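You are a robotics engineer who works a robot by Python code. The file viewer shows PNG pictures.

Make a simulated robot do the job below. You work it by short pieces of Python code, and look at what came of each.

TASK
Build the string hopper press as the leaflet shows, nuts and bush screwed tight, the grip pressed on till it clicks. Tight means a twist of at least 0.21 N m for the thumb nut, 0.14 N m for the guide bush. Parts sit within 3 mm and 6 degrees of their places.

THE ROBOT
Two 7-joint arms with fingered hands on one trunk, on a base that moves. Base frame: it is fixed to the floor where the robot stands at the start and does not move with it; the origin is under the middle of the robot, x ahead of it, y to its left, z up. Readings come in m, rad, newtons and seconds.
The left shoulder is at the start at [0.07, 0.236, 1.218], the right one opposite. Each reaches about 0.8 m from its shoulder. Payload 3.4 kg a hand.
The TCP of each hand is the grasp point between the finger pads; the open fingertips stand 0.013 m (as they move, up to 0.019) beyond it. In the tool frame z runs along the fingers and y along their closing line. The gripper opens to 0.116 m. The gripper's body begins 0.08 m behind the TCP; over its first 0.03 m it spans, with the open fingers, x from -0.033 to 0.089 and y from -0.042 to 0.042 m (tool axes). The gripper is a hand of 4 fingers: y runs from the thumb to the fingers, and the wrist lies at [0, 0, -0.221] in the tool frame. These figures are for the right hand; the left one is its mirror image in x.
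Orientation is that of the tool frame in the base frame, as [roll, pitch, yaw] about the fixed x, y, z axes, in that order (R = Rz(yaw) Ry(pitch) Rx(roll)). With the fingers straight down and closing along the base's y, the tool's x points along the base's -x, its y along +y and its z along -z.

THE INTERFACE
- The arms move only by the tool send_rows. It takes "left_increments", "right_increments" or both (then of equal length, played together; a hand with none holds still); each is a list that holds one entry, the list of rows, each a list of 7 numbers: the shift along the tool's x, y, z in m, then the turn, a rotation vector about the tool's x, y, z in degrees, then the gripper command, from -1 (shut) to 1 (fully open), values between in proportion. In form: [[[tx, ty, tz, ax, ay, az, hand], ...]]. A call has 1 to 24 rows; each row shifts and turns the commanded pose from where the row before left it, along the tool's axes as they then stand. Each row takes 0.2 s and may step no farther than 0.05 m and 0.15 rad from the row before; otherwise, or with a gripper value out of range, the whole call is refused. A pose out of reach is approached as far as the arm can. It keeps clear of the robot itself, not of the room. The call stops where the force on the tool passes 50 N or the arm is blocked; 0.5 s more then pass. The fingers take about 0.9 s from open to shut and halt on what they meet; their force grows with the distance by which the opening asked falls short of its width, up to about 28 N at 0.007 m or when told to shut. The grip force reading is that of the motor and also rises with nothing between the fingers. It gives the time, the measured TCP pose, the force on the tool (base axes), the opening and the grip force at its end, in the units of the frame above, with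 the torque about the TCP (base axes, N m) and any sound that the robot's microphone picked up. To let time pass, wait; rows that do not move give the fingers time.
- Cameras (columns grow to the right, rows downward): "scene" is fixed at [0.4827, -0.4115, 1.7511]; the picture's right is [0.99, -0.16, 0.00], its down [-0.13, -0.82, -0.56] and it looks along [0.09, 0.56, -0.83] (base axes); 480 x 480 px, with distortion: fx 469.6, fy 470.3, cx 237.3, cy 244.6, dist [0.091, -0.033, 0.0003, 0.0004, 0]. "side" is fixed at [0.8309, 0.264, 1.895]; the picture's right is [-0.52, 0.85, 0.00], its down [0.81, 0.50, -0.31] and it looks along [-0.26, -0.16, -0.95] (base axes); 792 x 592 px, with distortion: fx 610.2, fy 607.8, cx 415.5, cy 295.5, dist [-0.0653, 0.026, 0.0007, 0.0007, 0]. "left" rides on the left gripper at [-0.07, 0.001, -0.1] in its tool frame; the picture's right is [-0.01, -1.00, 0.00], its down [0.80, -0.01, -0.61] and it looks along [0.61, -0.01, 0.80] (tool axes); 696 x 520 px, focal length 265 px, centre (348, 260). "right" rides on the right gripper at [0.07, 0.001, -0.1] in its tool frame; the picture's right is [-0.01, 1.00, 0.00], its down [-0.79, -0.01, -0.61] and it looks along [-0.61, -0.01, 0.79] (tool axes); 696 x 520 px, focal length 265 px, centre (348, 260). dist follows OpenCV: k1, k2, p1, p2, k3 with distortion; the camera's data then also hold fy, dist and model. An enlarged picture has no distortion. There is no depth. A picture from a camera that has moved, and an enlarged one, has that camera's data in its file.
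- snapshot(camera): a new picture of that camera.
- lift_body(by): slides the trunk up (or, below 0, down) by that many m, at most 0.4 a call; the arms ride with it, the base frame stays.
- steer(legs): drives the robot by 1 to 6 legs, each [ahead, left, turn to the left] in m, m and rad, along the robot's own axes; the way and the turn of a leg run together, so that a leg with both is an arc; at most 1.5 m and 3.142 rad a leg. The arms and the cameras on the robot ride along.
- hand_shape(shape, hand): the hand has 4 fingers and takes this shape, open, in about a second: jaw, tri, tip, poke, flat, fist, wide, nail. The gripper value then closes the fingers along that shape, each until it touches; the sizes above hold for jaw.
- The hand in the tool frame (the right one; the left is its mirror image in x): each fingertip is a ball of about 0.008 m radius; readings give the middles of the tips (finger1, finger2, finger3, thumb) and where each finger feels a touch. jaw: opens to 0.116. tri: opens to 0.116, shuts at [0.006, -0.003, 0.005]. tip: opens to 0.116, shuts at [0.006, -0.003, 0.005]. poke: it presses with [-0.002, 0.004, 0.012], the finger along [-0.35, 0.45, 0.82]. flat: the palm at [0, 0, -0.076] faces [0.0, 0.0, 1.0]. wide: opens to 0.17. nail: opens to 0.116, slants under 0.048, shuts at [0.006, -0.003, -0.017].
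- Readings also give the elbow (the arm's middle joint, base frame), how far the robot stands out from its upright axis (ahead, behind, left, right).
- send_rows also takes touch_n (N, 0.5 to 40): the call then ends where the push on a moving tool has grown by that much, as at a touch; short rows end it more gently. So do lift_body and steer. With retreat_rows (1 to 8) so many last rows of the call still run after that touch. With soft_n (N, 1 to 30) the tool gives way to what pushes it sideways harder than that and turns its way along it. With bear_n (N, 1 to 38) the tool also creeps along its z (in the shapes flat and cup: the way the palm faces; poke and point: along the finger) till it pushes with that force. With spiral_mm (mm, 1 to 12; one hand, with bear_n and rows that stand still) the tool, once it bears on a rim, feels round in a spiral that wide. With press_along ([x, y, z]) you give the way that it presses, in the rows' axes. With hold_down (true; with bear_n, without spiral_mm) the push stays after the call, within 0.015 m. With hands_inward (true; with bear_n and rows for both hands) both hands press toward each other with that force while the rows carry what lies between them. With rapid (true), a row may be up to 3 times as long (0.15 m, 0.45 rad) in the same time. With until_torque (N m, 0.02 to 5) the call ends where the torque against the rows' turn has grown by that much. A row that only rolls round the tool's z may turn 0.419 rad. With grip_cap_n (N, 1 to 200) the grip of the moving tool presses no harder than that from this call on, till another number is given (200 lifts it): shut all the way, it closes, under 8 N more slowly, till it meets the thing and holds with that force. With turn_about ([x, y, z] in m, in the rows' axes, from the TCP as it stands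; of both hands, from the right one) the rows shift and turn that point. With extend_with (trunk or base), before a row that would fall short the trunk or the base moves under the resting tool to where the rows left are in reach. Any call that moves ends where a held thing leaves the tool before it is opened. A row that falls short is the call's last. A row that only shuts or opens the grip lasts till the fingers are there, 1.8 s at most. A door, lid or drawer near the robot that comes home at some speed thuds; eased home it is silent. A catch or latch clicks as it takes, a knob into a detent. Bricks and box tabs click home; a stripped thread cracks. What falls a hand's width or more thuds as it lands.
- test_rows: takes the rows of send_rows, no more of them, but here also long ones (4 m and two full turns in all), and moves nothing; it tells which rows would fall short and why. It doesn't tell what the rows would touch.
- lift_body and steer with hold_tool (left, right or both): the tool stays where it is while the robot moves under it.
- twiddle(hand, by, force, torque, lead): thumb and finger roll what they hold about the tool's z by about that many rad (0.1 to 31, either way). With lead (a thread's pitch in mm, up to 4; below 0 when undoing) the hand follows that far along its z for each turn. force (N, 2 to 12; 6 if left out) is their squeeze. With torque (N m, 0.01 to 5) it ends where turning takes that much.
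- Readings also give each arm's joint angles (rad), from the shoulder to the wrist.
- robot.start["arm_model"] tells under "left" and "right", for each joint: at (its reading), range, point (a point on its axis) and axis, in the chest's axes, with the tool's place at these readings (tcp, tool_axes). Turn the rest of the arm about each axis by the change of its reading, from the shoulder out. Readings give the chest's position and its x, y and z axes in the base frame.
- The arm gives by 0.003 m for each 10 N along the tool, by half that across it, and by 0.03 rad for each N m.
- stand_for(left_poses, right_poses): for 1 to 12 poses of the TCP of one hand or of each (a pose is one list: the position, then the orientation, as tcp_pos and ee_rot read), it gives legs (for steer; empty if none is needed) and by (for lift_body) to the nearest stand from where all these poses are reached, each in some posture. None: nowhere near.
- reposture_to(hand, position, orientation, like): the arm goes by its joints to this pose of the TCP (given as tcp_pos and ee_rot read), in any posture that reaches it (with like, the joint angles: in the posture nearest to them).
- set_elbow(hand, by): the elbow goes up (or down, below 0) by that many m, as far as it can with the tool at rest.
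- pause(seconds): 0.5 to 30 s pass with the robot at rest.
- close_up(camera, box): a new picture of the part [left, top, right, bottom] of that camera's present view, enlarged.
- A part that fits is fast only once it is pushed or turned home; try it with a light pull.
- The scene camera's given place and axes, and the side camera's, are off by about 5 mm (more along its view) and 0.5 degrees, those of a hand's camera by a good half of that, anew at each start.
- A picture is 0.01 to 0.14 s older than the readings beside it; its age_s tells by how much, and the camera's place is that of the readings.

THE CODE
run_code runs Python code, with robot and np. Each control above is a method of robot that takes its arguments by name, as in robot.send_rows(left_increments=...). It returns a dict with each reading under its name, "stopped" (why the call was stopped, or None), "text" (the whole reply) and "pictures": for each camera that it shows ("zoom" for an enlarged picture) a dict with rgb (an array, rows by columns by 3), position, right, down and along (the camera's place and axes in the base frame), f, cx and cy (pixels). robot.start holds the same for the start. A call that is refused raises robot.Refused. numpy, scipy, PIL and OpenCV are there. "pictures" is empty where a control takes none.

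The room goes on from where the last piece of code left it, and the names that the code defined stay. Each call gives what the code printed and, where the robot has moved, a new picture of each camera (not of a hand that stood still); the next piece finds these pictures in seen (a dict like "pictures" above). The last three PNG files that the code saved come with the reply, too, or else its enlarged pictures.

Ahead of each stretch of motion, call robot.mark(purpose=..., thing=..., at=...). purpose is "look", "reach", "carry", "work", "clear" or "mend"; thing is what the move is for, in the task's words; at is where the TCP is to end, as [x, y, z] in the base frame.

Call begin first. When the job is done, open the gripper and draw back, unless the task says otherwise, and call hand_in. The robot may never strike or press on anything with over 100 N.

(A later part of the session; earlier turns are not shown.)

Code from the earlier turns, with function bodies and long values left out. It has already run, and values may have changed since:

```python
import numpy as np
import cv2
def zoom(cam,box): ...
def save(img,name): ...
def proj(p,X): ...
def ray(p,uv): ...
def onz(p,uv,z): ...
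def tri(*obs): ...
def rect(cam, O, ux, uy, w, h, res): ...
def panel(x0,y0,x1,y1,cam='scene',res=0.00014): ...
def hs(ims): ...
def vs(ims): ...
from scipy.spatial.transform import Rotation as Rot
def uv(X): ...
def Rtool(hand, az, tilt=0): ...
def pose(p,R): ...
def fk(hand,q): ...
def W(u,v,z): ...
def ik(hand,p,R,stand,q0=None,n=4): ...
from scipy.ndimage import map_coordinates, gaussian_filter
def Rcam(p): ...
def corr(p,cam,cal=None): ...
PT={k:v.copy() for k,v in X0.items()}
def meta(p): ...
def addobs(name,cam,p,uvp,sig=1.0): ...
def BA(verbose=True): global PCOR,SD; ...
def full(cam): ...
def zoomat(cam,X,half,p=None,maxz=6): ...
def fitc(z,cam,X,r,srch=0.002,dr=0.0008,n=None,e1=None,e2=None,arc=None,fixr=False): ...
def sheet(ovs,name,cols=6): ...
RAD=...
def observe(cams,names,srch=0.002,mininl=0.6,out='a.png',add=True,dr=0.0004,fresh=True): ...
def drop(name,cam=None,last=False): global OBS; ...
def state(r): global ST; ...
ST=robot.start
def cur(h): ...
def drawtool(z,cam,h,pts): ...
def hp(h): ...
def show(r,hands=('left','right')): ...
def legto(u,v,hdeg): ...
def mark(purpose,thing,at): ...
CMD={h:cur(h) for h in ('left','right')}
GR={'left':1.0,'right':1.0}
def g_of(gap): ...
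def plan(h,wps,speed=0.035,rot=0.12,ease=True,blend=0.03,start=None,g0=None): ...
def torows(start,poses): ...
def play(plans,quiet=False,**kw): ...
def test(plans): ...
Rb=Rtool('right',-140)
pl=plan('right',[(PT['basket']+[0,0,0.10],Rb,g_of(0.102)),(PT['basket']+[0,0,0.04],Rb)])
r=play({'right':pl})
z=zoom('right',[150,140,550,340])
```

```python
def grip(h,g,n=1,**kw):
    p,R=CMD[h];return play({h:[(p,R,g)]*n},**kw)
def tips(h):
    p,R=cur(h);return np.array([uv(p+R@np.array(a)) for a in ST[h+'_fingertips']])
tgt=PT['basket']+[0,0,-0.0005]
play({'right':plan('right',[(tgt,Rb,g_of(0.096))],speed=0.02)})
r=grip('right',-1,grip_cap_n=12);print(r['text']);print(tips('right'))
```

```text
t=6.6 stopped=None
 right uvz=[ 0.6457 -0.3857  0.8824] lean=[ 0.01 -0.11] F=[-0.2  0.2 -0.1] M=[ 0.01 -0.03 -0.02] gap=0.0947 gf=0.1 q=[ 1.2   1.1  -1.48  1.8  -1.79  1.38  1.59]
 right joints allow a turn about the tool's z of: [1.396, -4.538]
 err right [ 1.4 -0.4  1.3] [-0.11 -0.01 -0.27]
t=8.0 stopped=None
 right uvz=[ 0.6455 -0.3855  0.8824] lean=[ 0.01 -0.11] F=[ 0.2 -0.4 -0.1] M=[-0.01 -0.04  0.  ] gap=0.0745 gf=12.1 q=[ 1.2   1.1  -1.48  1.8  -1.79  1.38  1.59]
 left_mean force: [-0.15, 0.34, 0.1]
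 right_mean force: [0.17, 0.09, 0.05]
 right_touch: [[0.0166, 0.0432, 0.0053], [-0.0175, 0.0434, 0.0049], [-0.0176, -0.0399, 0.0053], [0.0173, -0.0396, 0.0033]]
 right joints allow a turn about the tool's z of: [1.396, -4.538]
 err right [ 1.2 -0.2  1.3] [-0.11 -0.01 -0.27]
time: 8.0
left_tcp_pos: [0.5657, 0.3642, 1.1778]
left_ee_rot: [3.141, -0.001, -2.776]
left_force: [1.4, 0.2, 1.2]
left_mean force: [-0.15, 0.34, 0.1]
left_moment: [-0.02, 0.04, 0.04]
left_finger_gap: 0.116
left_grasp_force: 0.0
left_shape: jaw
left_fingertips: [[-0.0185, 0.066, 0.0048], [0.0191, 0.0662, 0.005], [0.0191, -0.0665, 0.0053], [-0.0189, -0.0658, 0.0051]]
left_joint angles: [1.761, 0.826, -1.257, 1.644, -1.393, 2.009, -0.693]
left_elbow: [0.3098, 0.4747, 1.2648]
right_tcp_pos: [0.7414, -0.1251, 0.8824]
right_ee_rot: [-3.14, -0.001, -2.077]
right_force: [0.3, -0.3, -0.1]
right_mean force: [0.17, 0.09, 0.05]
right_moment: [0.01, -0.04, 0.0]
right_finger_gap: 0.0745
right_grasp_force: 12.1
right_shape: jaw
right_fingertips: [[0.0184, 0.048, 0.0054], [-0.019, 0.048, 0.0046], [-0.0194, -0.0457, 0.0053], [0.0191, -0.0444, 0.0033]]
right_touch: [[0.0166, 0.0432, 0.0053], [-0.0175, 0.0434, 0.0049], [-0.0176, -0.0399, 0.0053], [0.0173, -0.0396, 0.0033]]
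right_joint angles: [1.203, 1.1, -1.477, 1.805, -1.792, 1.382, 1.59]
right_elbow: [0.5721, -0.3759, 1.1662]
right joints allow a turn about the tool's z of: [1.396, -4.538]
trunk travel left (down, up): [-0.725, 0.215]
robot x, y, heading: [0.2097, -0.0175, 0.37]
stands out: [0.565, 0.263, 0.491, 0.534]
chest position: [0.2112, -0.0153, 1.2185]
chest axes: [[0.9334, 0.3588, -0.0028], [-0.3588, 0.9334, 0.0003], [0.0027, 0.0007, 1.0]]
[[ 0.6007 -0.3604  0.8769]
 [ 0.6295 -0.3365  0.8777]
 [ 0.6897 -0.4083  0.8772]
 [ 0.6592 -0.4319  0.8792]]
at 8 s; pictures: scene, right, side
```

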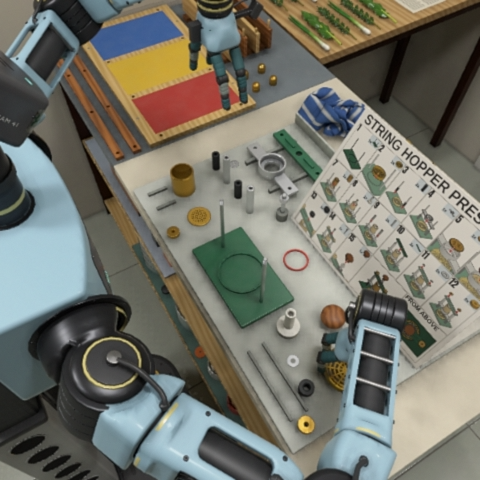

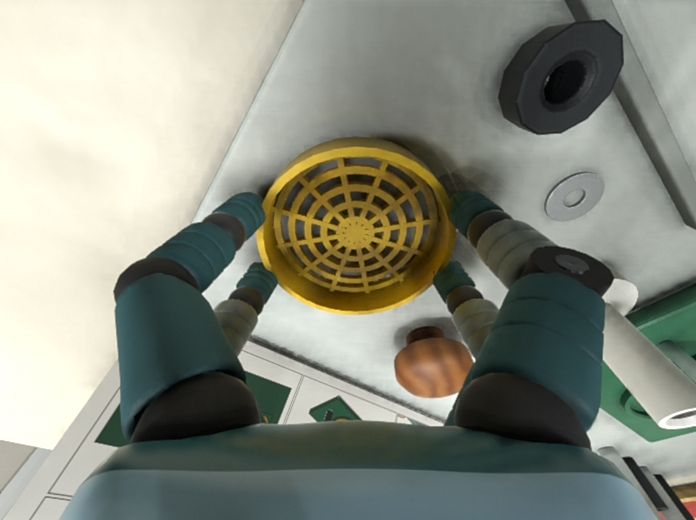

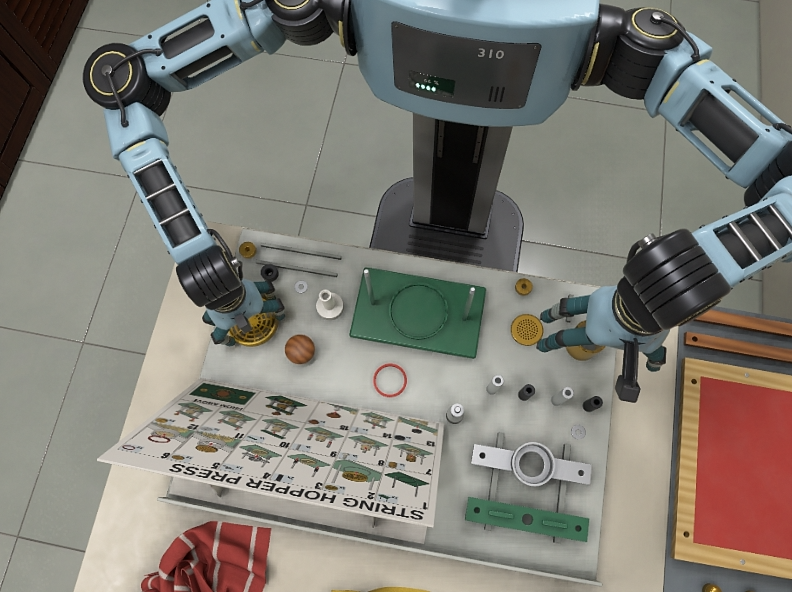

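```python
def look(cam,X,r,srch=0.002,dr=0.0005,name='',fresh=True,**kw):
    if fresh: full(cam)
    z=zoomat(cam,X,r+srch+0.003);Xc,rr,inl,px,ov=fitc(z,cam,X,r,srch,dr,**kw)
    LOOKS.append((f'{cam} {name} {rr*1000:.2f} {inl:.2f}',ov))
    return Xc,rr,inl,(corr(z,cam),px)
LOOKS=[]
def flush(name='a.png'):
    global LOOKS;sheet(LOOKS,name,7);LOOKS=[]
def intool(h,X):
    p,R=cur(h);return R.T@(X-p)
def fromtool(h,x):
    p,R=cur(h);return p+R@np.array(x)
Xc,rr,inl,_=look('right',PT['basket'],0.0453,name='basket');hb=intool('right',Xc);print(uv(Xc),rr,inl,hb)
observe(['right'],['washR'],out=None)
seat=PT['seat'].copy();goal=seat-Rb@hb;goal[2]=CMD['right'][0][2]+0.013
mark('carry','basket',goal)
p0=CMD['right'][0]
pl=plan('right',[(p0+[0,0,0.09],),(W(0.615,-0.29,1.085),),(np.r_[goal[:2],1.085],),(np.r_[goal[:2],1.0],),(goal+[0,0,0.018],)],blend=0.025)
test({'right':pl});r=play({'right':pl})
Xc,rr,inl,_=look('right',fromtool('right',hb),0.0453,name='basket');print(intool('right',Xc),rr,inl)
Xs,rr,inl,_=look('right',PT['seat'],0.0472,name='seat');print(uv(Xs),uv(Xc),rr,inl)
flush()
```

```text
[ 0.6433 -0.3846  0.8816] 0.04506802374168187 0.7916666666666666 [0.0011 0.0021 0.0008]
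right washR [ 0.04 -1.15] 11.95 0.75 
right (19 rows): every row is in reach
right fingertips at the last pose, as now bent (base frame): [[0.522, 0.119, 0.908], [0.54, 0.153, 0.908], [0.623, 0.108, 0.908], [0.603, 0.075, 0.909]]
t=13.2 stopped=None
 right uvz=[ 0.5764 -0.1016  0.9123] lean=[ 0.01 -0.11] F=[ 0.1  0.1 -0.3] M=[-0.    0.02  0.  ] gap=0.0746 gf=12.4 q=[ 1.4   0.37 -1.66  1.84 -1.77  1.47  2.36]
 right_touch: [[0.0161, 0.0435, 0.0046], [-0.0172, 0.0429, 0.0049], [-0.0168, -0.0405, 0.0055], [0.0175, -0.0395, 0.0042]]
 right joints allow a turn about the tool's z of: [0.698, -5.236]
 err right [-0.7  0.6  0.2] [-0.11 -0.01 -0.27]
[-0.0011  0.0013  0.0008] 0.04523129427592061 0.59375
[ 0.5756 -0.1027  0.8818] [ 0.5764 -0.0999  0.9115] 0.04673581215989922 0.40625
at 13 s; pictures: scene, right, side, a.png
```

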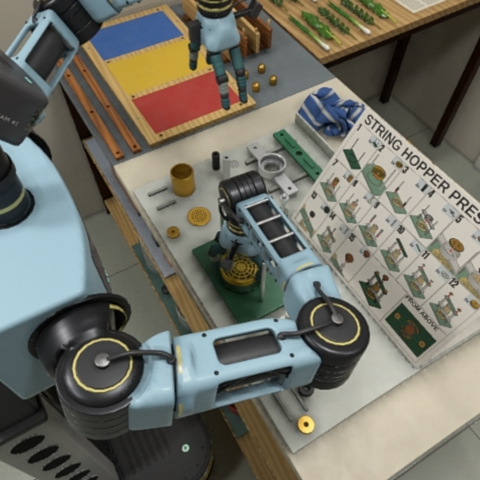

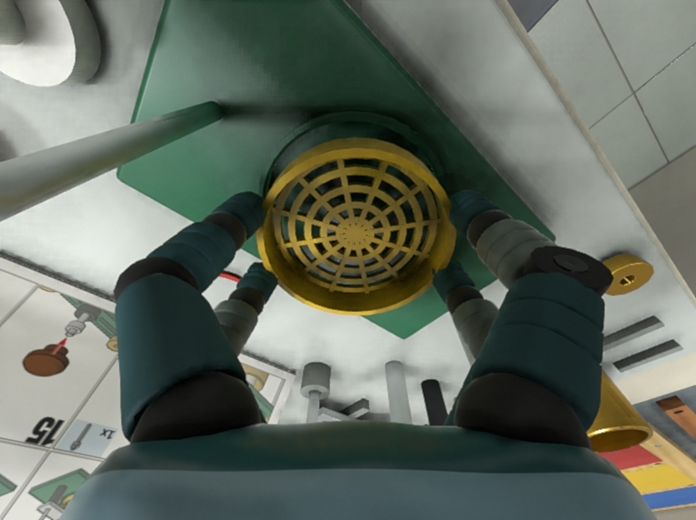

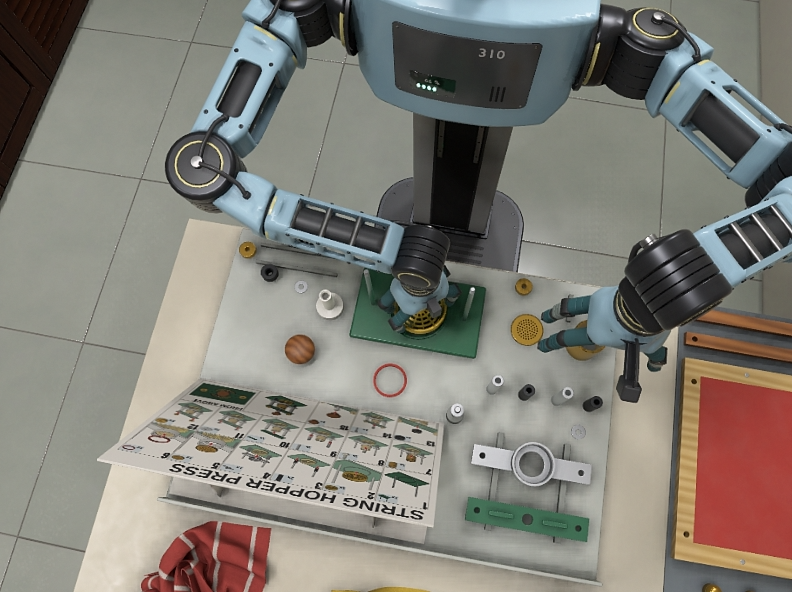

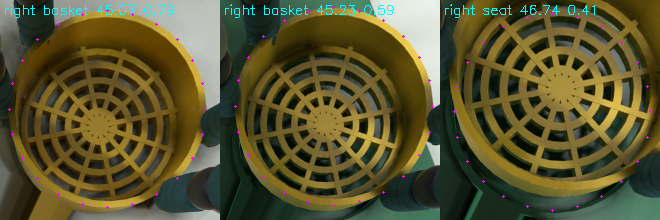

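```python
Xg=fromtool('right',[0,0.0017,0.001])
obs=[]
for cam in ('scene','side','left','right'):
    Xc,rr,inl,o=look(cam,Xg,0.0452,name='basket',fixr=True,srch=0.003);print(cam,uv(Xc),inl);obs.append(o)
flush()
print(uv(tri(*obs[:2])[0]),uv(PT['seat']))
def overlay(cam,X,half,circles,pts=()):
    z=zoomat(cam,X,half,full(cam));pc=corr(z,cam);im=z['rgb'].copy()
    for c,r in circles:
        a=np.linspace(0,2*np.pi,36,endpoint=False)
        for q in proj(pc,c+r*np.stack([np.cos(a),np.sin(a),0*a],1)): cv2.circle(im,(int(round(q[0])),int(round(q[1]))),1,(255,0,255),-1)
    for q in (proj(pc,pts) if len(pts) else []): cv2.circle(im,(int(round(q[0])),int(round(q[1]))),2,(255,0,0),-1)
    return im
save(hs([overlay(c,Xg-[0,0,0.01],0.065,[(Xg,0.0452),(PT['seat'],0.0472)]) for c in('scene','side','right')]),'b.png')
```

```text
scene [ 0.5759 -0.0982  0.9113] 0.5416666666666666
side [ 0.5784 -0.0989  0.9113] 0.4166666666666667
left [ 0.5738 -0.0993  0.9113] 0.46875
right [ 0.5765 -0.0998  0.9113] 0.6145833333333334
[ 0.5771 -0.0982  0.9096] [ 0.5749 -0.1014  0.8818]
at 13 s; pictures: a.png, b.png
```

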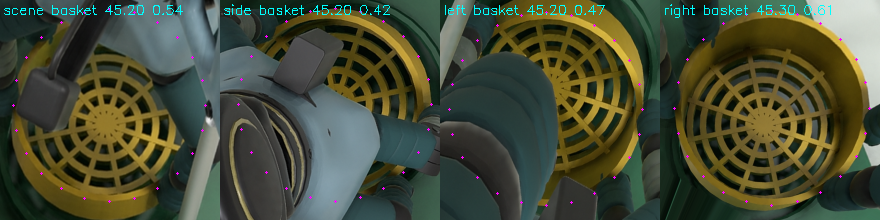

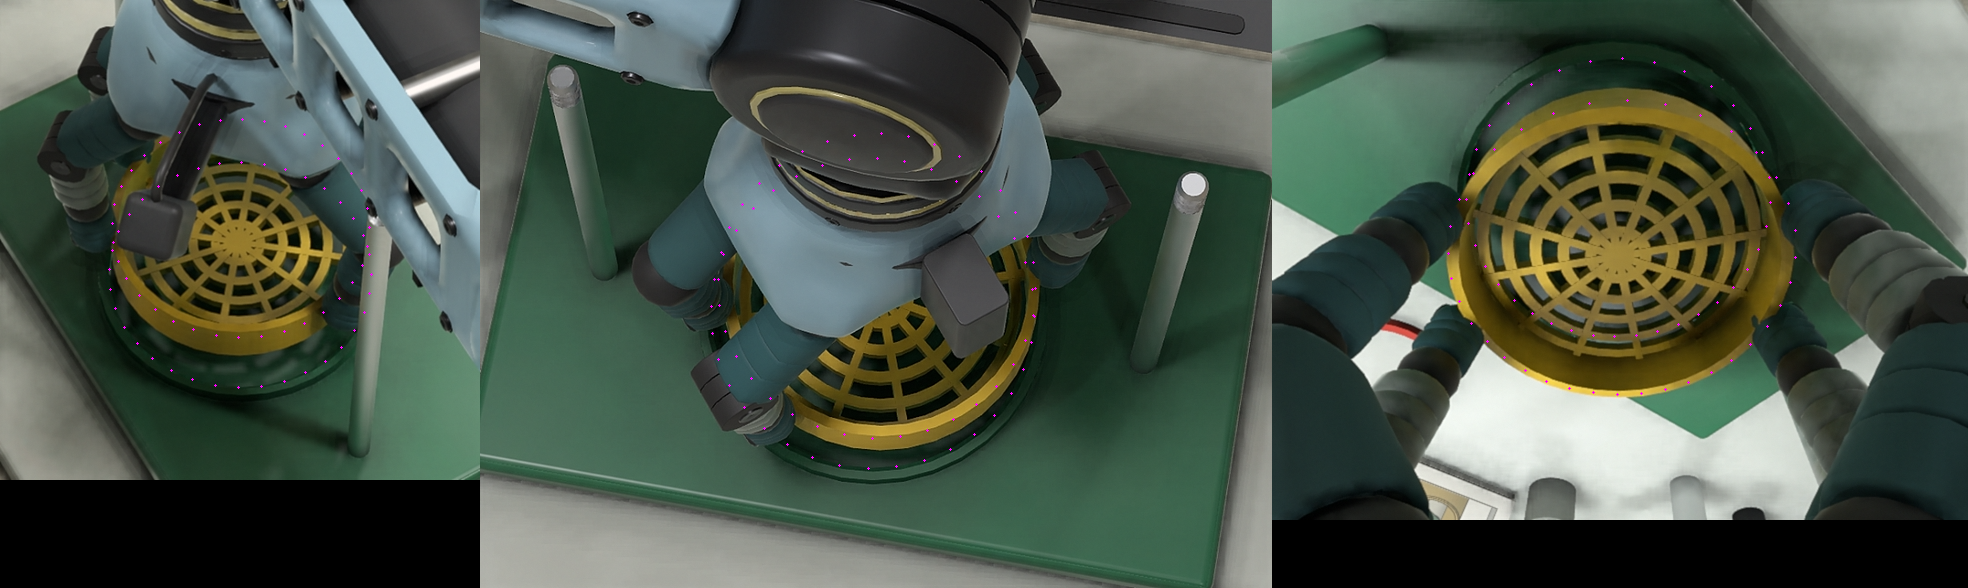

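```python
p0=CMD['right'][0]+W(-0.0013,-0.0028,0)
pl=[(p0+[0,0,-d],Rb,-1) for d in (0.005,0.009,0.012,0.015,0.017,0.019,0.021,0.023)]
r=play({'right':pl},touch_n=3)
Xg=fromtool('right',[0,0.0017,0.001])
save(hs([overlay(c,Xg-[0,0,0.01],0.065,[]) for c in('scene','side','right')]),'b.png')
```

```text
t=15.2 stopped=stopped in row 7 (right hand): the force on the tool changed by as much as was asked; the commanded pose now lies on the row's line, as far along as the tool got
 right uvz=[ 0.5732 -0.1062  0.8962] lean=[-0.07 -0.18] F=[-0.7  0.4 -0.5] M=[-0.02 -0.02  0.02] gap=0.0748 gf=12.1 q=[ 1.37  0.38 -1.68  1.84 -1.8   1.44  2.36]
 right_touch: [[0.0158, 0.0432, 0.0041], [-0.0171, 0.0426, 0.0043], [-0.0167, -0.0393, 0.0053], [0.0166, -0.0399, 0.0042]]
 right joints allow a turn about the tool's z of: [0.698, -5.236]
 stopped in row 7 (right hand): the force on the tool changed by as much as was asked; the commanded pose now lies on the row's line, as far along as the tool got
 err right [-2.6 -1.1  7.1] [-0.18  0.07 -0.27]
at 15 s; pictures: scene, right, side, b.png
```

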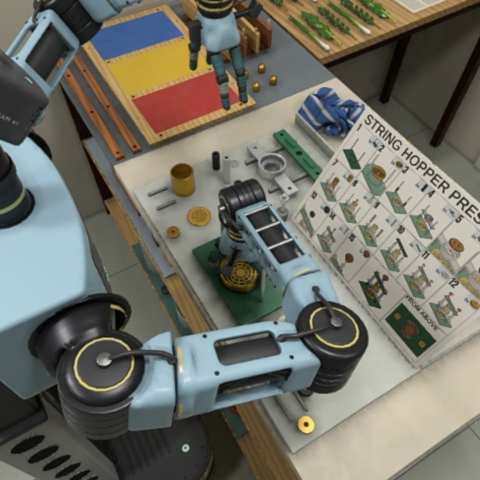

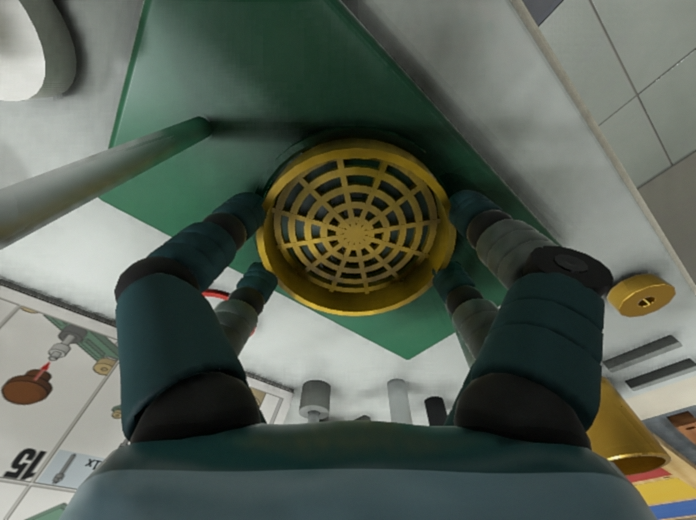

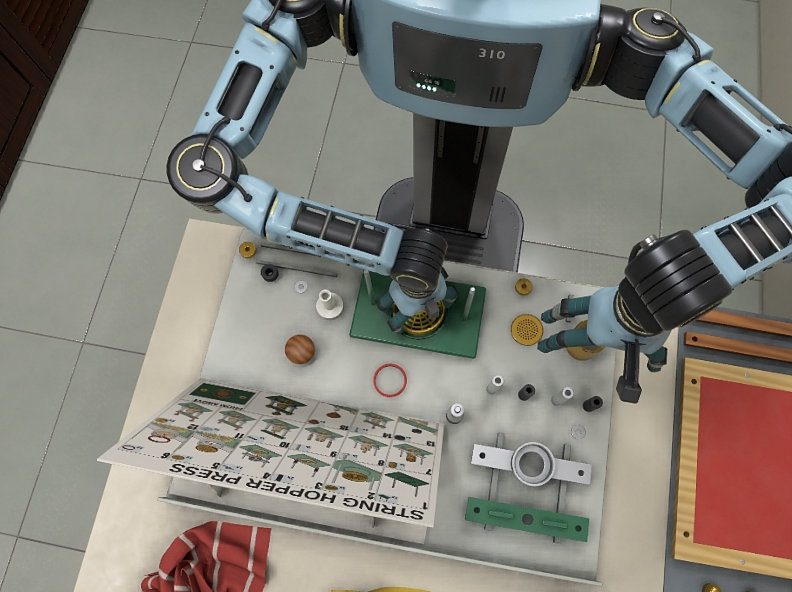

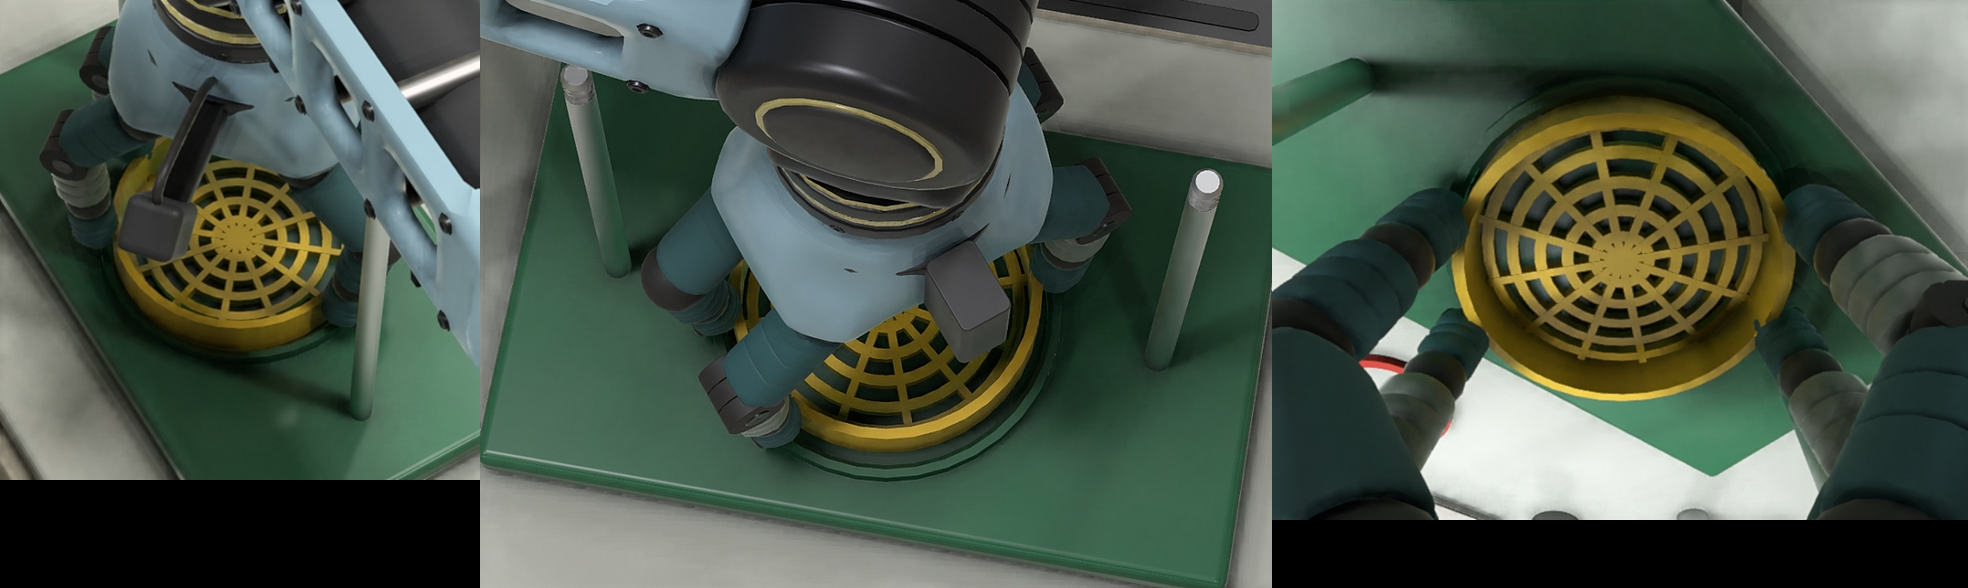

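```python
obs=[]
for cam in ('scene','side','right'):
    Xc,rr,inl,o=look(cam,Xg,0.0452,name='basket',fixr=True,srch=0.003);print(cam,uv(Xc),inl);obs.append(o)
print(uv(tri(*obs[:2])[0]),uv(PT['seat']))
observe(['side','scene'],['rodL'],add=False,out=None)
flush()
```

```text
scene [ 0.5734 -0.1013  0.8952] 0.5520833333333334
side [ 0.5724 -0.1021  0.8952] 0.46875
right [ 0.5727 -0.1054  0.8952] 0.3020833333333333
[ 0.5729 -0.102   0.8967] [ 0.5749 -0.1014  0.8818]
side rodL [-0.03 -0.15] 2.98 1.0 
scene rodL [1.03 1.42] 3.44 0.31 SKIP
at 15 s; pictures: a.png
```

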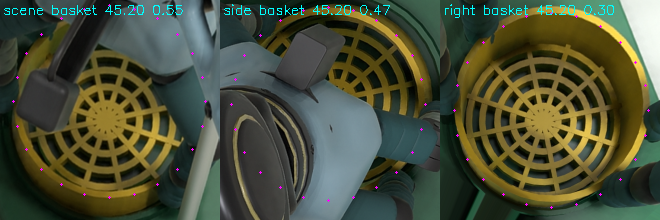

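```python
p0,R0=CMD['right'];p0=p0+W(0.0012,0.0002,-0.0005)
play({'right':[(p0,R0,-1)]},quiet=True)
mark('clear','basket',W(0.61,-0.33,1.10))
grip('right',g_of(0.092),quiet=True)
Rp=Rtool('right',-105)
pl=plan('right',[(np.r_[p0[:2],1.0],),(np.r_[p0[:2],1.095],),(W(0.61,-0.33,1.10),Rp,1.0)],blend=0.025)
r=play({'right':pl})
PT['basket2']=PT['seat']+[0,0,0.013];RAD['basket2']=0.0452
observe(['side','scene','right'],['basket2','rodL','rodR'],srch=0.003)
```

```text
t=21.3 stopped=None
 right uvz=[ 0.6117 -0.3303  1.0992] lean=[0.3  0.34] F=[-0.5 -0.5 -0.1] M=[0.04 0.02 0.03] gap=0.1147 gf=0.0 q=[ 1.65  1.06 -1.33  1.99 -1.41  1.83  1.21]
 right joints allow a turn about the tool's z of: [1.745, -4.189]
 err right [ 1.7 -0.3 -0.8] [ 0.33 -0.3   0.31]
side basket2 [-1.15 -0.46] 45.13 0.99 
side rodL [-0.02 -0.15] 2.98 1.0 
side rodR [ 0.03 -0.  ] 2.99 1.0 
scene basket2 [-0.13  0.49] 45.15 0.95 
scene rodL [ 0.04 -0.19] 2.89 0.74 
scene rodR [-0.07 -0.05] 2.97 0.99 
right basket2 [-0.06 -1.36] 45.3 0.9 
right rodL [ 0.6  -2.94] 3.0 0.82 
right rodR [2.83 2.05] 2.58 0.41 SKIP
at 21 s; pictures: scene, right, side, a.png
```

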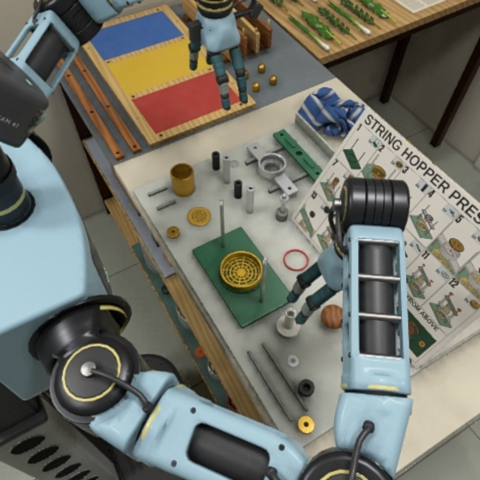

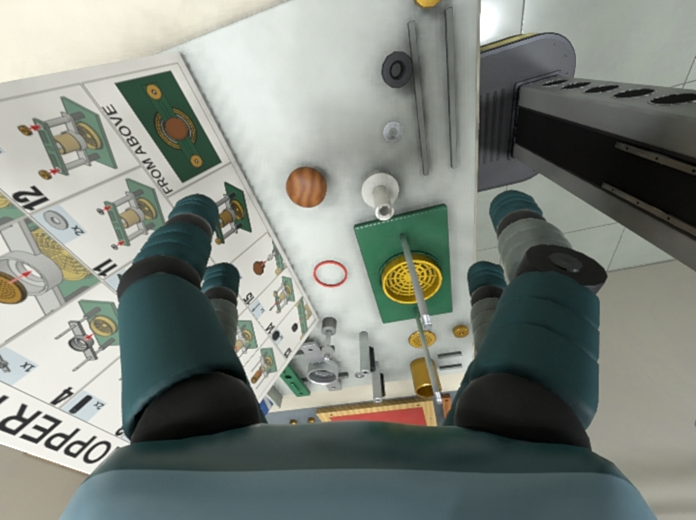

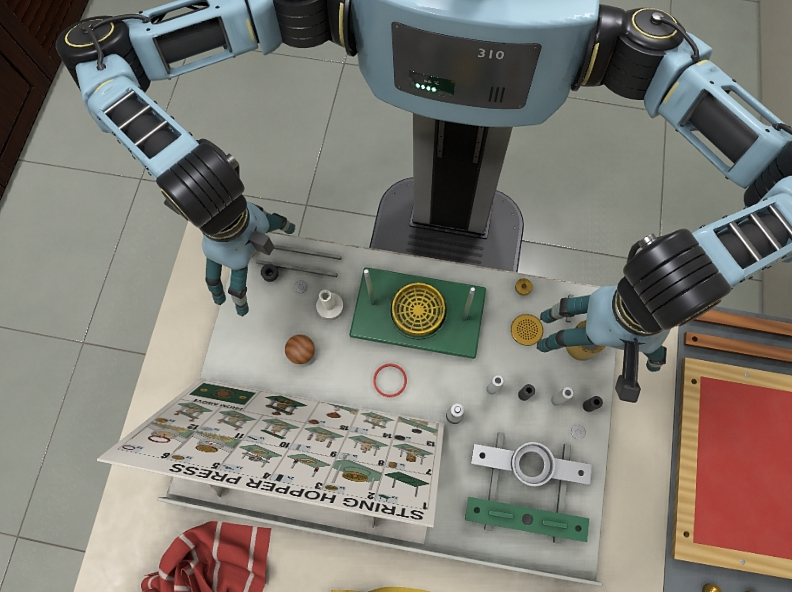

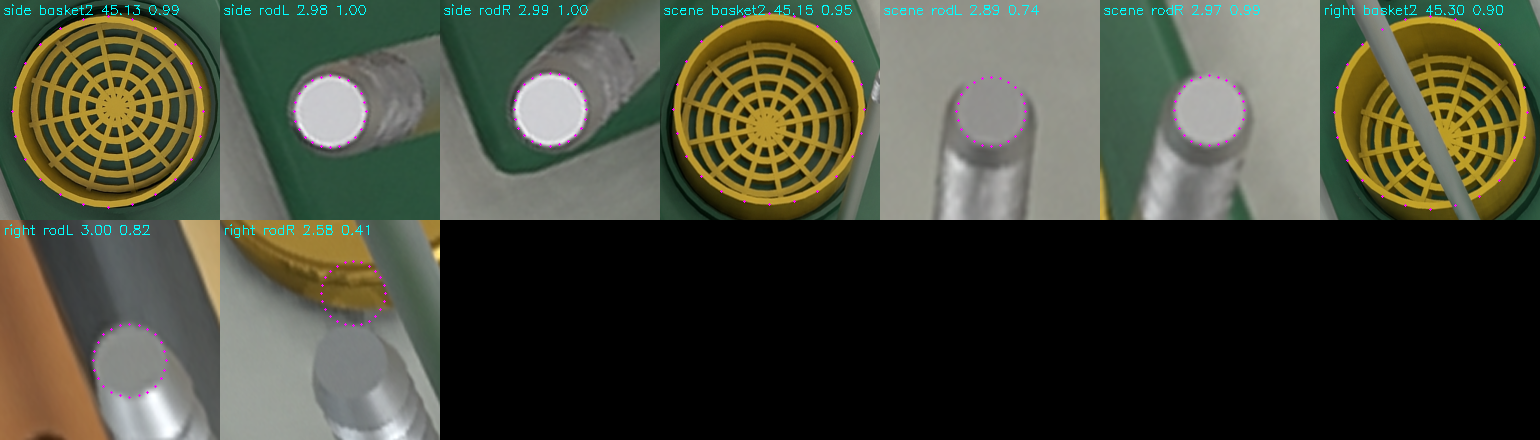

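```python
BA(False)
observe(['right'],['rodR','piston','washR','ring','die','bush'],srch=0.002,out='a.png')
BA()
for k in ('basket2','seat','rodL','rodR','black1','black2'): print(k,uv(PT[k]),np.round(SD[k]*1000,1))
mark('reach','black spacer',PT['black1']-[0,0,0.003])
r=state(robot.hand_shape(shape='tri',hand='left'));show(r,['left']);print(r['left_fingertips'])
```

```text
right rodR [ 0.34 -1.69] 2.98 0.82 
right piston [ 0.34 -0.95] 10.05 0.98 
right washR [ 0.49 -0.9 ] 11.86 0.97 
right ring [ 0.09 -0.86] 28.4 0.96 
right die [2.24 0.53] 1.44 0.4 SKIP
right bush [ 0.63 -0.84] 14.51 0.55 SKIP
scene [-2.2 -5.3  4.2  5.  -0.7 -5.1] +- [1.5 1.6 2.  1.2 1.6 1.5]
side [-0.   1.8  0.3  1.1  1.1 -6.3] +- [1.5 1.8 2.2 1.7 1.5 1.5]
left [ 0.9  1.6  4.1 -2.4 -1.8 -2.4] +- [0.7 1.3 1.7 1.7 1.5 1.6]
right [-1.9  0.8 -0.   1.3 -2.7 -2.9] +- [0.6 1.3 1.6 1.4 1.6 1.4]
rms 0.29 bad []
basket2 [ 0.5753 -0.1022  0.8963] [0.6 0.5 2. ]
seat [ 0.5759 -0.1018  0.8818] [0.6 0.5 2.1]
rodL [ 0.5754 -0.0218  1.041 ] [0.6 0.5 2. ]
rodR [ 0.5766 -0.1823  1.041 ] [0.5 0.4 2. ]
black1 [0.6849 0.0994 0.9123] [0.7 0.7 2. ]
black2 [0.6841 0.2099 0.9123] [0.9 0.8 2. ]
t=22.2 stopped=None
 left uvz=[0.6593 0.1339 1.1778] lean=[-0.06  0.03] F=[-0.4 -0.1  0. ] M=[-0.02  0.02 -0.04] gap=0.116 gf=0.1 q=[ 1.76  0.83 -1.26  1.64 -1.39  2.01 -0.69]
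[[-0.0185, 0.066, 0.0048], [0.0191, 0.0662, 0.005], [0.0191, -0.0665, 0.0053], [-0.0189, -0.0658, 0.0051]]
at 22 s; pictures: scene, side, a.png
```

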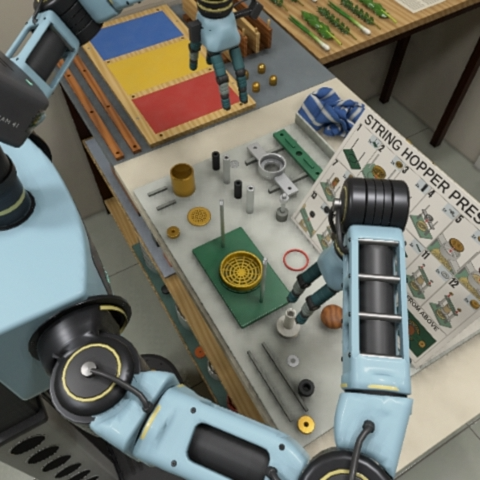

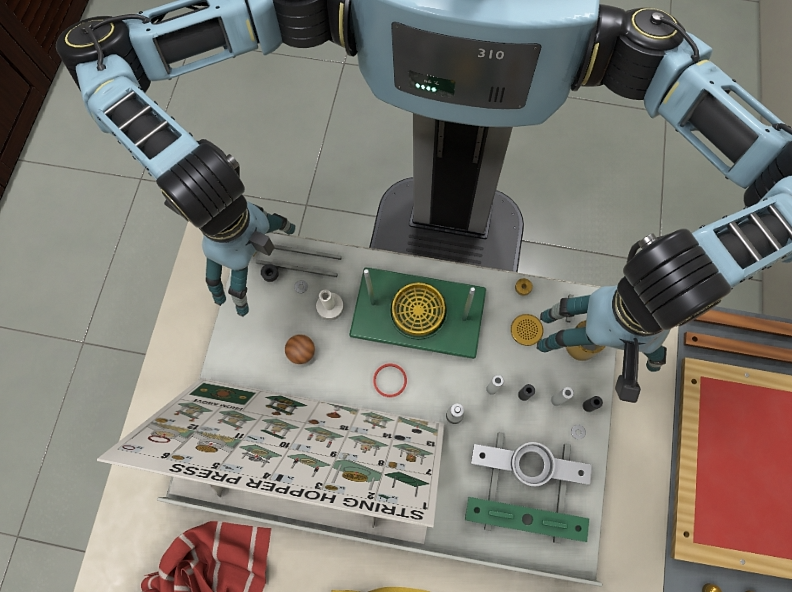

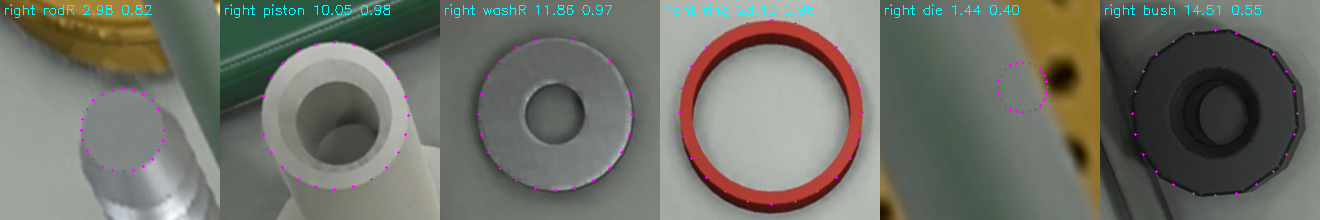

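```python
CMD['left']=cur('left')
RL=Rtool('left',90)
def over(h,X,R,off): return np.array(X)-R@np.array(off)
pl=plan('left',[(over('left',PT['black1']+[0,0,0.11],RL,[-0.006,-0.003,0.005]),RL,g_of(0.04)),(over('left',PT['black1']+[0,0,0.05],RL,[-0.006,-0.003,0.005]),)])
test({'left':pl});r=play({'left':pl});print(r['left_fingertips'])
observe(['left'],['black1','grey1','grey2','black2','die','barrel','spindle','cup','carR','washL','rodL'],out='a.png',srch=0.003)
```

```text
left (17 rows): every row is in reach
left fingertips at the last pose, as now bent (base frame): [[0.532, 0.328, 0.963], [0.546, 0.292, 0.963], [0.669, 0.34, 0.963], [0.655, 0.376, 0.963]]
t=26.6 stopped=None
 left uvz=[0.68   0.0928 0.9676] lean=[ 0.15 -0.29] F=[ 0.   0.1 -1.1] M=[ 0.01  0.02 -0.01] gap=0.0401 gf=0.0 q=[ 1.57  0.8  -1.66  1.72 -1.59  1.47  0.93]
 left joints allow a turn about the tool's z of: [3.84, -2.094]
 err left [-1.9 -0.6  0.3] [-0.29 -0.15  0.03]
[[-0.0194, 0.0287, 0.0056], [0.0197, 0.028, 0.0055], [0.0197, -0.028, 0.0044], [-0.0194, -0.0281, 0.0049]]
left black1 [-1.74 -2.58] 4.98 0.52 SKIP
left grey1 [-1.63 -2.63] 8.68 0.43 SKIP
left grey2 [-1.69 -2.56] 8.71 0.41 SKIP
left die [-0.66  1.53] 1.01 1.0 
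left spindle [-1.77 -2.65] 3.98 0.91 
left cup [-1.56 -2.77] 30.47 0.44 SKIP
left carR [-1.16  1.41] 5.91 0.17 SKIP
left rodL [ 1.35 -3.36] 2.89 0 SKIP
at 27 s; pictures: scene, left, side, a.png
```

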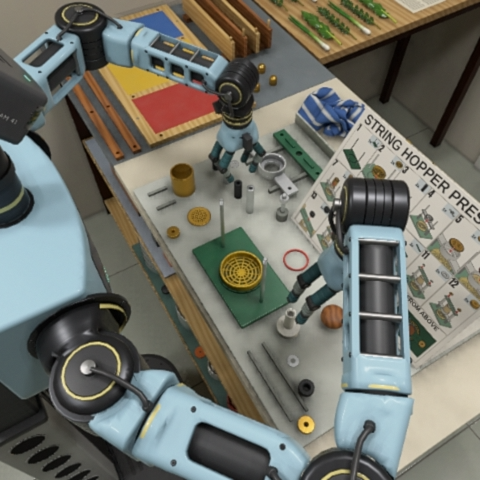

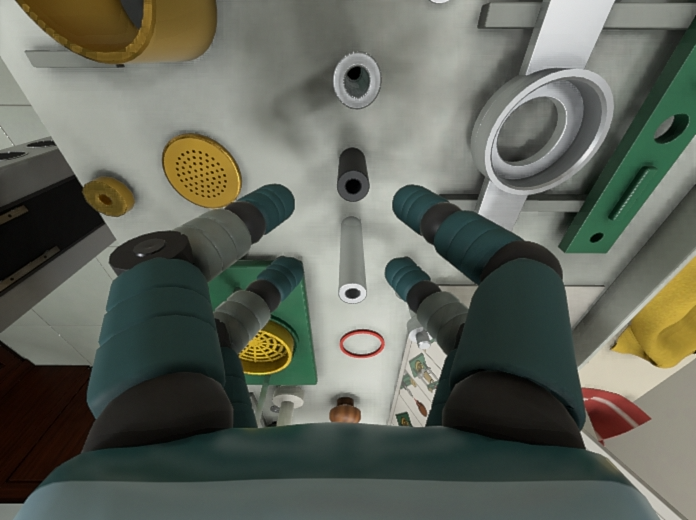

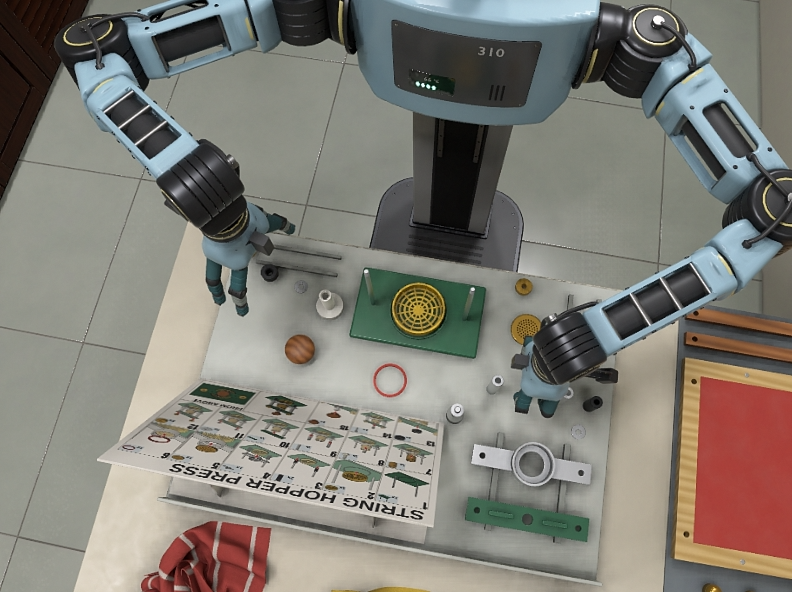

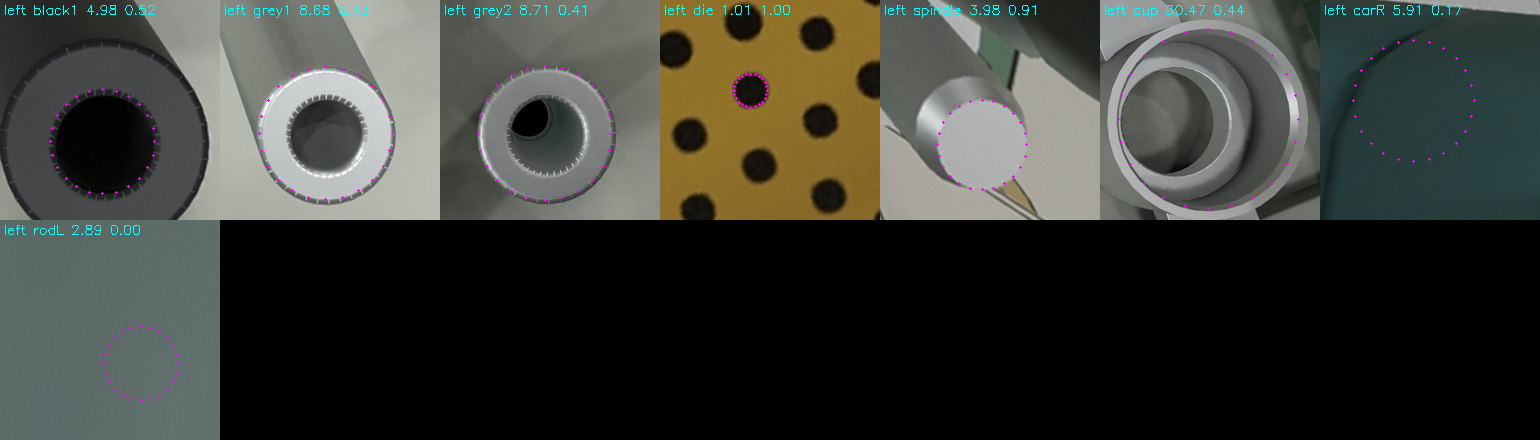

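```python
import inspect
print(ST['left_shape'])
drop('die','left',last=True)
_fitc0=fitc
def fitc(z,cam,X,r,srch=0.002,dr=0.0008,**kw):
    pc=corr(z,cam);d=(np.array(X)-pc['position'])@pc['along'];mmpx=d/pc['f']
    want=max(0.00013,r*0.009)
    if mmpx<want:
        k=mmpx/want;z2=dict(z);Hh,Ww=z['rgb'].shape[:2];w2,h2=int(round(Ww*k)),int(round(Hh*k))
        im=gaussian_filter(z['rgb'].astype(np.float32),(0.4/k,0.4/k,0)).astype(np.uint8)
        z2['rgb']=cv2.warpAffine(im,np.array([[k,0,0],[0,k,0]]),(w2,h2),flags=cv2.INTER_LINEAR);z2['f']=z['f']*k;z2['cx']=z['cx']*k;z2['cy']=z['cy']*k
        Xc,rr,inl,px,ov=_fitc0(z2,cam,X,r,srch,dr,**kw);return Xc,rr,inl,px/k,ov
    return _fitc0(z,cam,X,r,srch,dr,**kw)
observe(['left'],['black1','grey1','grey2','spindle','cup','ring','brC'],out='a.png',srch=0.004)
BA()
for k in ('rodL','rodR','black1','black2','grey1'): print(k,uv(PT[k]),np.round(SD[k]*1000,1))
print([np.round(v*1000,1) for v in PCOR.values()])
z=zoom('left',[200,130,500,330]);save(drawtool(z,'left','left',ST['left_fingertips']),'b.png')
```

```text
tri
left black1 [-1.67 -2.93] 4.69 0.98 
left grey1 [-1.88 -3.07] 8.79 0.61 
left grey2 [-1.68 -2.73] 8.63 0.62 
left spindle [-1.77 -2.65] 3.98 0.93 
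left cup [-1.95 -2.89] 30.78 1.0 
left ring [-2.   -3.26] 28.4 0.95 
left brC [-1.94 -3.01] 8.74 0.62 
scene [-1.6 -5.8  5.5  4.3 -0.6 -4.3] +- [1.3 1.6 1.9 1.1 1.3 1.2]
side [-1.2  1.7  2.2  1.4  1.2 -5.5] +- [1.4 1.6 2.  1.6 1.4 1.1]
left [ 2.4  1.1  3.6 -2.8 -1.7 -1.8] +- [0.4 1.2 1.5 1.3 1.3 1.2]
right [-2.   1.1 -0.4  1.7 -3.1 -2.3] +- [0.5 1.2 1.5 1.3 1.5 1.2]
rms 0.3 bad []
rodL [ 0.5757 -0.0231  1.0418] [0.3 0.3 1.9]
rodR [ 0.5768 -0.183   1.0418] [0.3 0.3 1.9]
black1 [0.6849 0.0977 0.9133] [0.3 0.3 1.9]
black2 [0.6842 0.2079 0.9133] [0.4 0.4 1.9]
grey1 [0.6852 0.0426 0.949 ] [0.3 0.3 1.9]
[array([ 0.2,  0.2,  0.2, -0.9,  1. ,  0.4]), array([ 0.1,  0.2, -0.1, -0.3,  0.5,  0.2]), array([-0.3, -0.5,  0. ,  1. , -0.8, -0.9]), array([ 0.2, -0.1, -0.2,  0.3,  0.8, -0. ]), array([ 0.1,  0.1, -0.1, -0.1,  0.4,  0.1]), array([-0.2,  0. , -0.2, -0. , -0.8, -0.8]), array([-0.2, -0. , -0.1,  0.5, -1.6, -0.1]), array([ 0. ,  0. ,  0.7, -0.6, -0.1,  0.7])]
at 27 s; pictures: a.png, b.png
```

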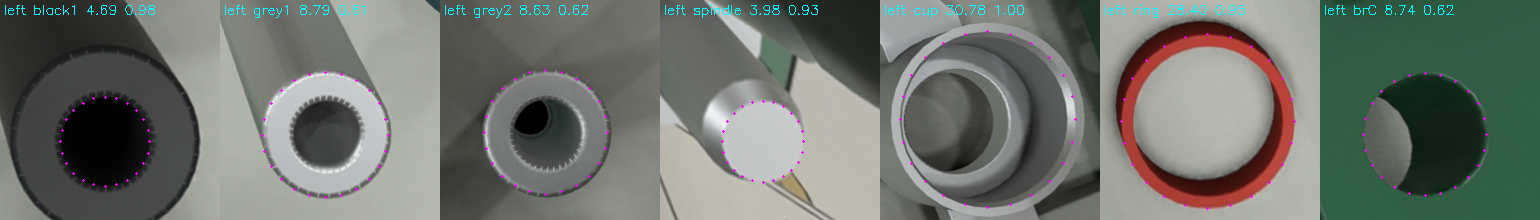

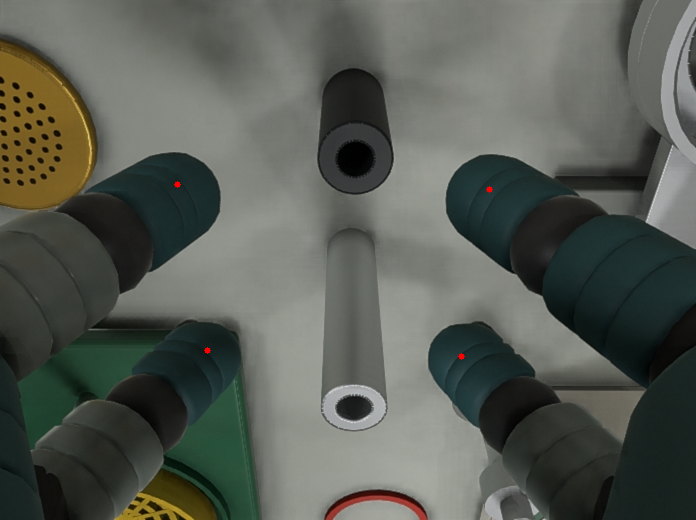

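```python
PIN={'left':np.array([-0.019,0,0.005]),'right':np.array([0.019,0,0.005])}
def cmdfor(h,X,R,off=None):
    """commanded TCP so that the pinch comes to X"""
    return np.array(X)-R@(PIN[h] if off is None else np.array(off))
t=cmdfor('left',PT['black1']-[0,0,0.006],RL)+W(0.001,0.0003,0)
r=play({'left':plan('left',[(t+[0,0,0.03],RL,g_of(0.034)),(t,)],speed=0.02)});print(r['left_fingertips'])
Xc,rr,inl,_=look('left',PT['black1'],0.0047,name='black1',srch=0.003);print(intool('left',Xc),rr,inl);flush()
```

```text
t=28.0 stopped=None
 left uvz=[0.683  0.0782 0.9133] lean=[ 0.03 -0.29] F=[-0.1  0.   0. ] M=[ 0.01 -0.01  0.  ] gap=0.0319 gf=0.0 q=[ 1.49  0.73 -1.73  1.66 -1.65  1.36  0.95]
 left joints allow a turn about the tool's z of: [3.84, -2.094]
 err left [-3.  -0.8  1. ] [-0.29 -0.03  0.03]
[[-0.0184, 0.0239, 0.0048], [0.0191, 0.0238, 0.0052], [0.0189, -0.0245, 0.0049], [-0.0189, -0.0249, 0.0044]]
[-0.0199 -0.0025 -0.0001] 0.004651619116446843 0.8645833333333334
at 28 s; pictures: scene, left, side, a.png
```

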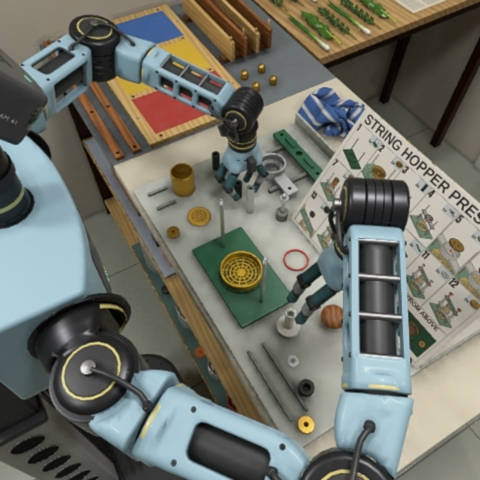

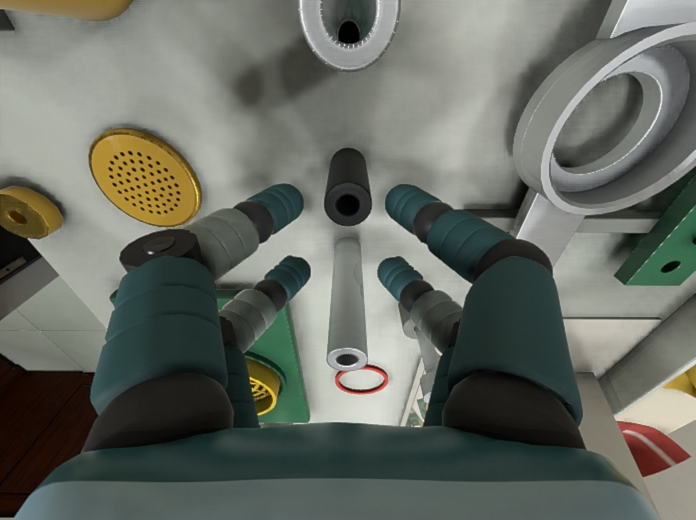

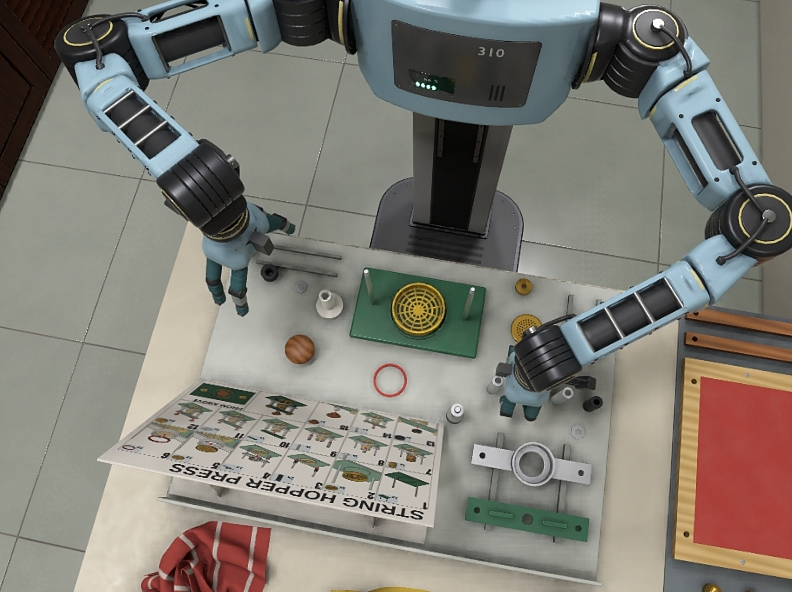

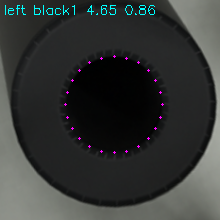

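```python
def sync():
    for h in('left','right'): CMD[h]=cur(h)
_play=play
def play(plans,quiet=False,**kw):
    r=_play(plans,quiet,**kw);sync();return r
sync()
def nudge(h,d,g=None,n=1,**kw):
    p,R=CMD[h];g=GR[h] if g is None else g;g0=GR[h]
    return play({h:[(p+np.array(d)*(i+1)/n,R,g0+(g-g0)*(i+1)/n) for i in range(n)]},**kw)
R=CMD['left'][1]
nudge('left',R@[-0.0009,-0.0022,0.001],g=g_of(0.028),quiet=True)
r=grip('left',g_of(0.0145),grip_cap_n=10);print(r['left_fingertips'])
Xc,rr,inl,_=look('left',PT['black1'],0.0047,name='black1',srch=0.003);hb=intool('left',Xc);print(hb,rr,inl);flush()
save(zoom('left',[250,130,450,280])['rgb'],'b.png')
```

```text
t=29.9 stopped=None
 left uvz=[0.6858 0.0803 0.913 ] lean=[-0.03 -0.29] F=[-1.1  0.1 -0.2] M=[ 0.01 -0.   -0.02] gap=0.0173 gf=4.5 q=[ 1.49  0.72 -1.73  1.64 -1.65  1.36  0.94]
 left_mean force: [0.18, 0.08, 0.27]
 left_touch: [[-0.0171, 0.0099, 0.0038], -, -, [-0.0167, -0.01, 0.0035]]
 right_mean force: [0.22, -0.03, 0.08]
 left joints allow a turn about the tool's z of: [3.84, -2.094]
 err left [-0.3  0.  -0.1] [-0.11 -0.    0.06]
[[-0.0196, 0.0149, 0.0037], [0.0187, 0.0075, 0.0011], [0.0194, -0.0066, 0.0014], [-0.0192, -0.016, 0.0041]]
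[-0.0169 -0.0006 -0.0004] 0.004690266938295193 0.7395833333333334
at 30 s; pictures: scene, left, side, a.png, b.png
```

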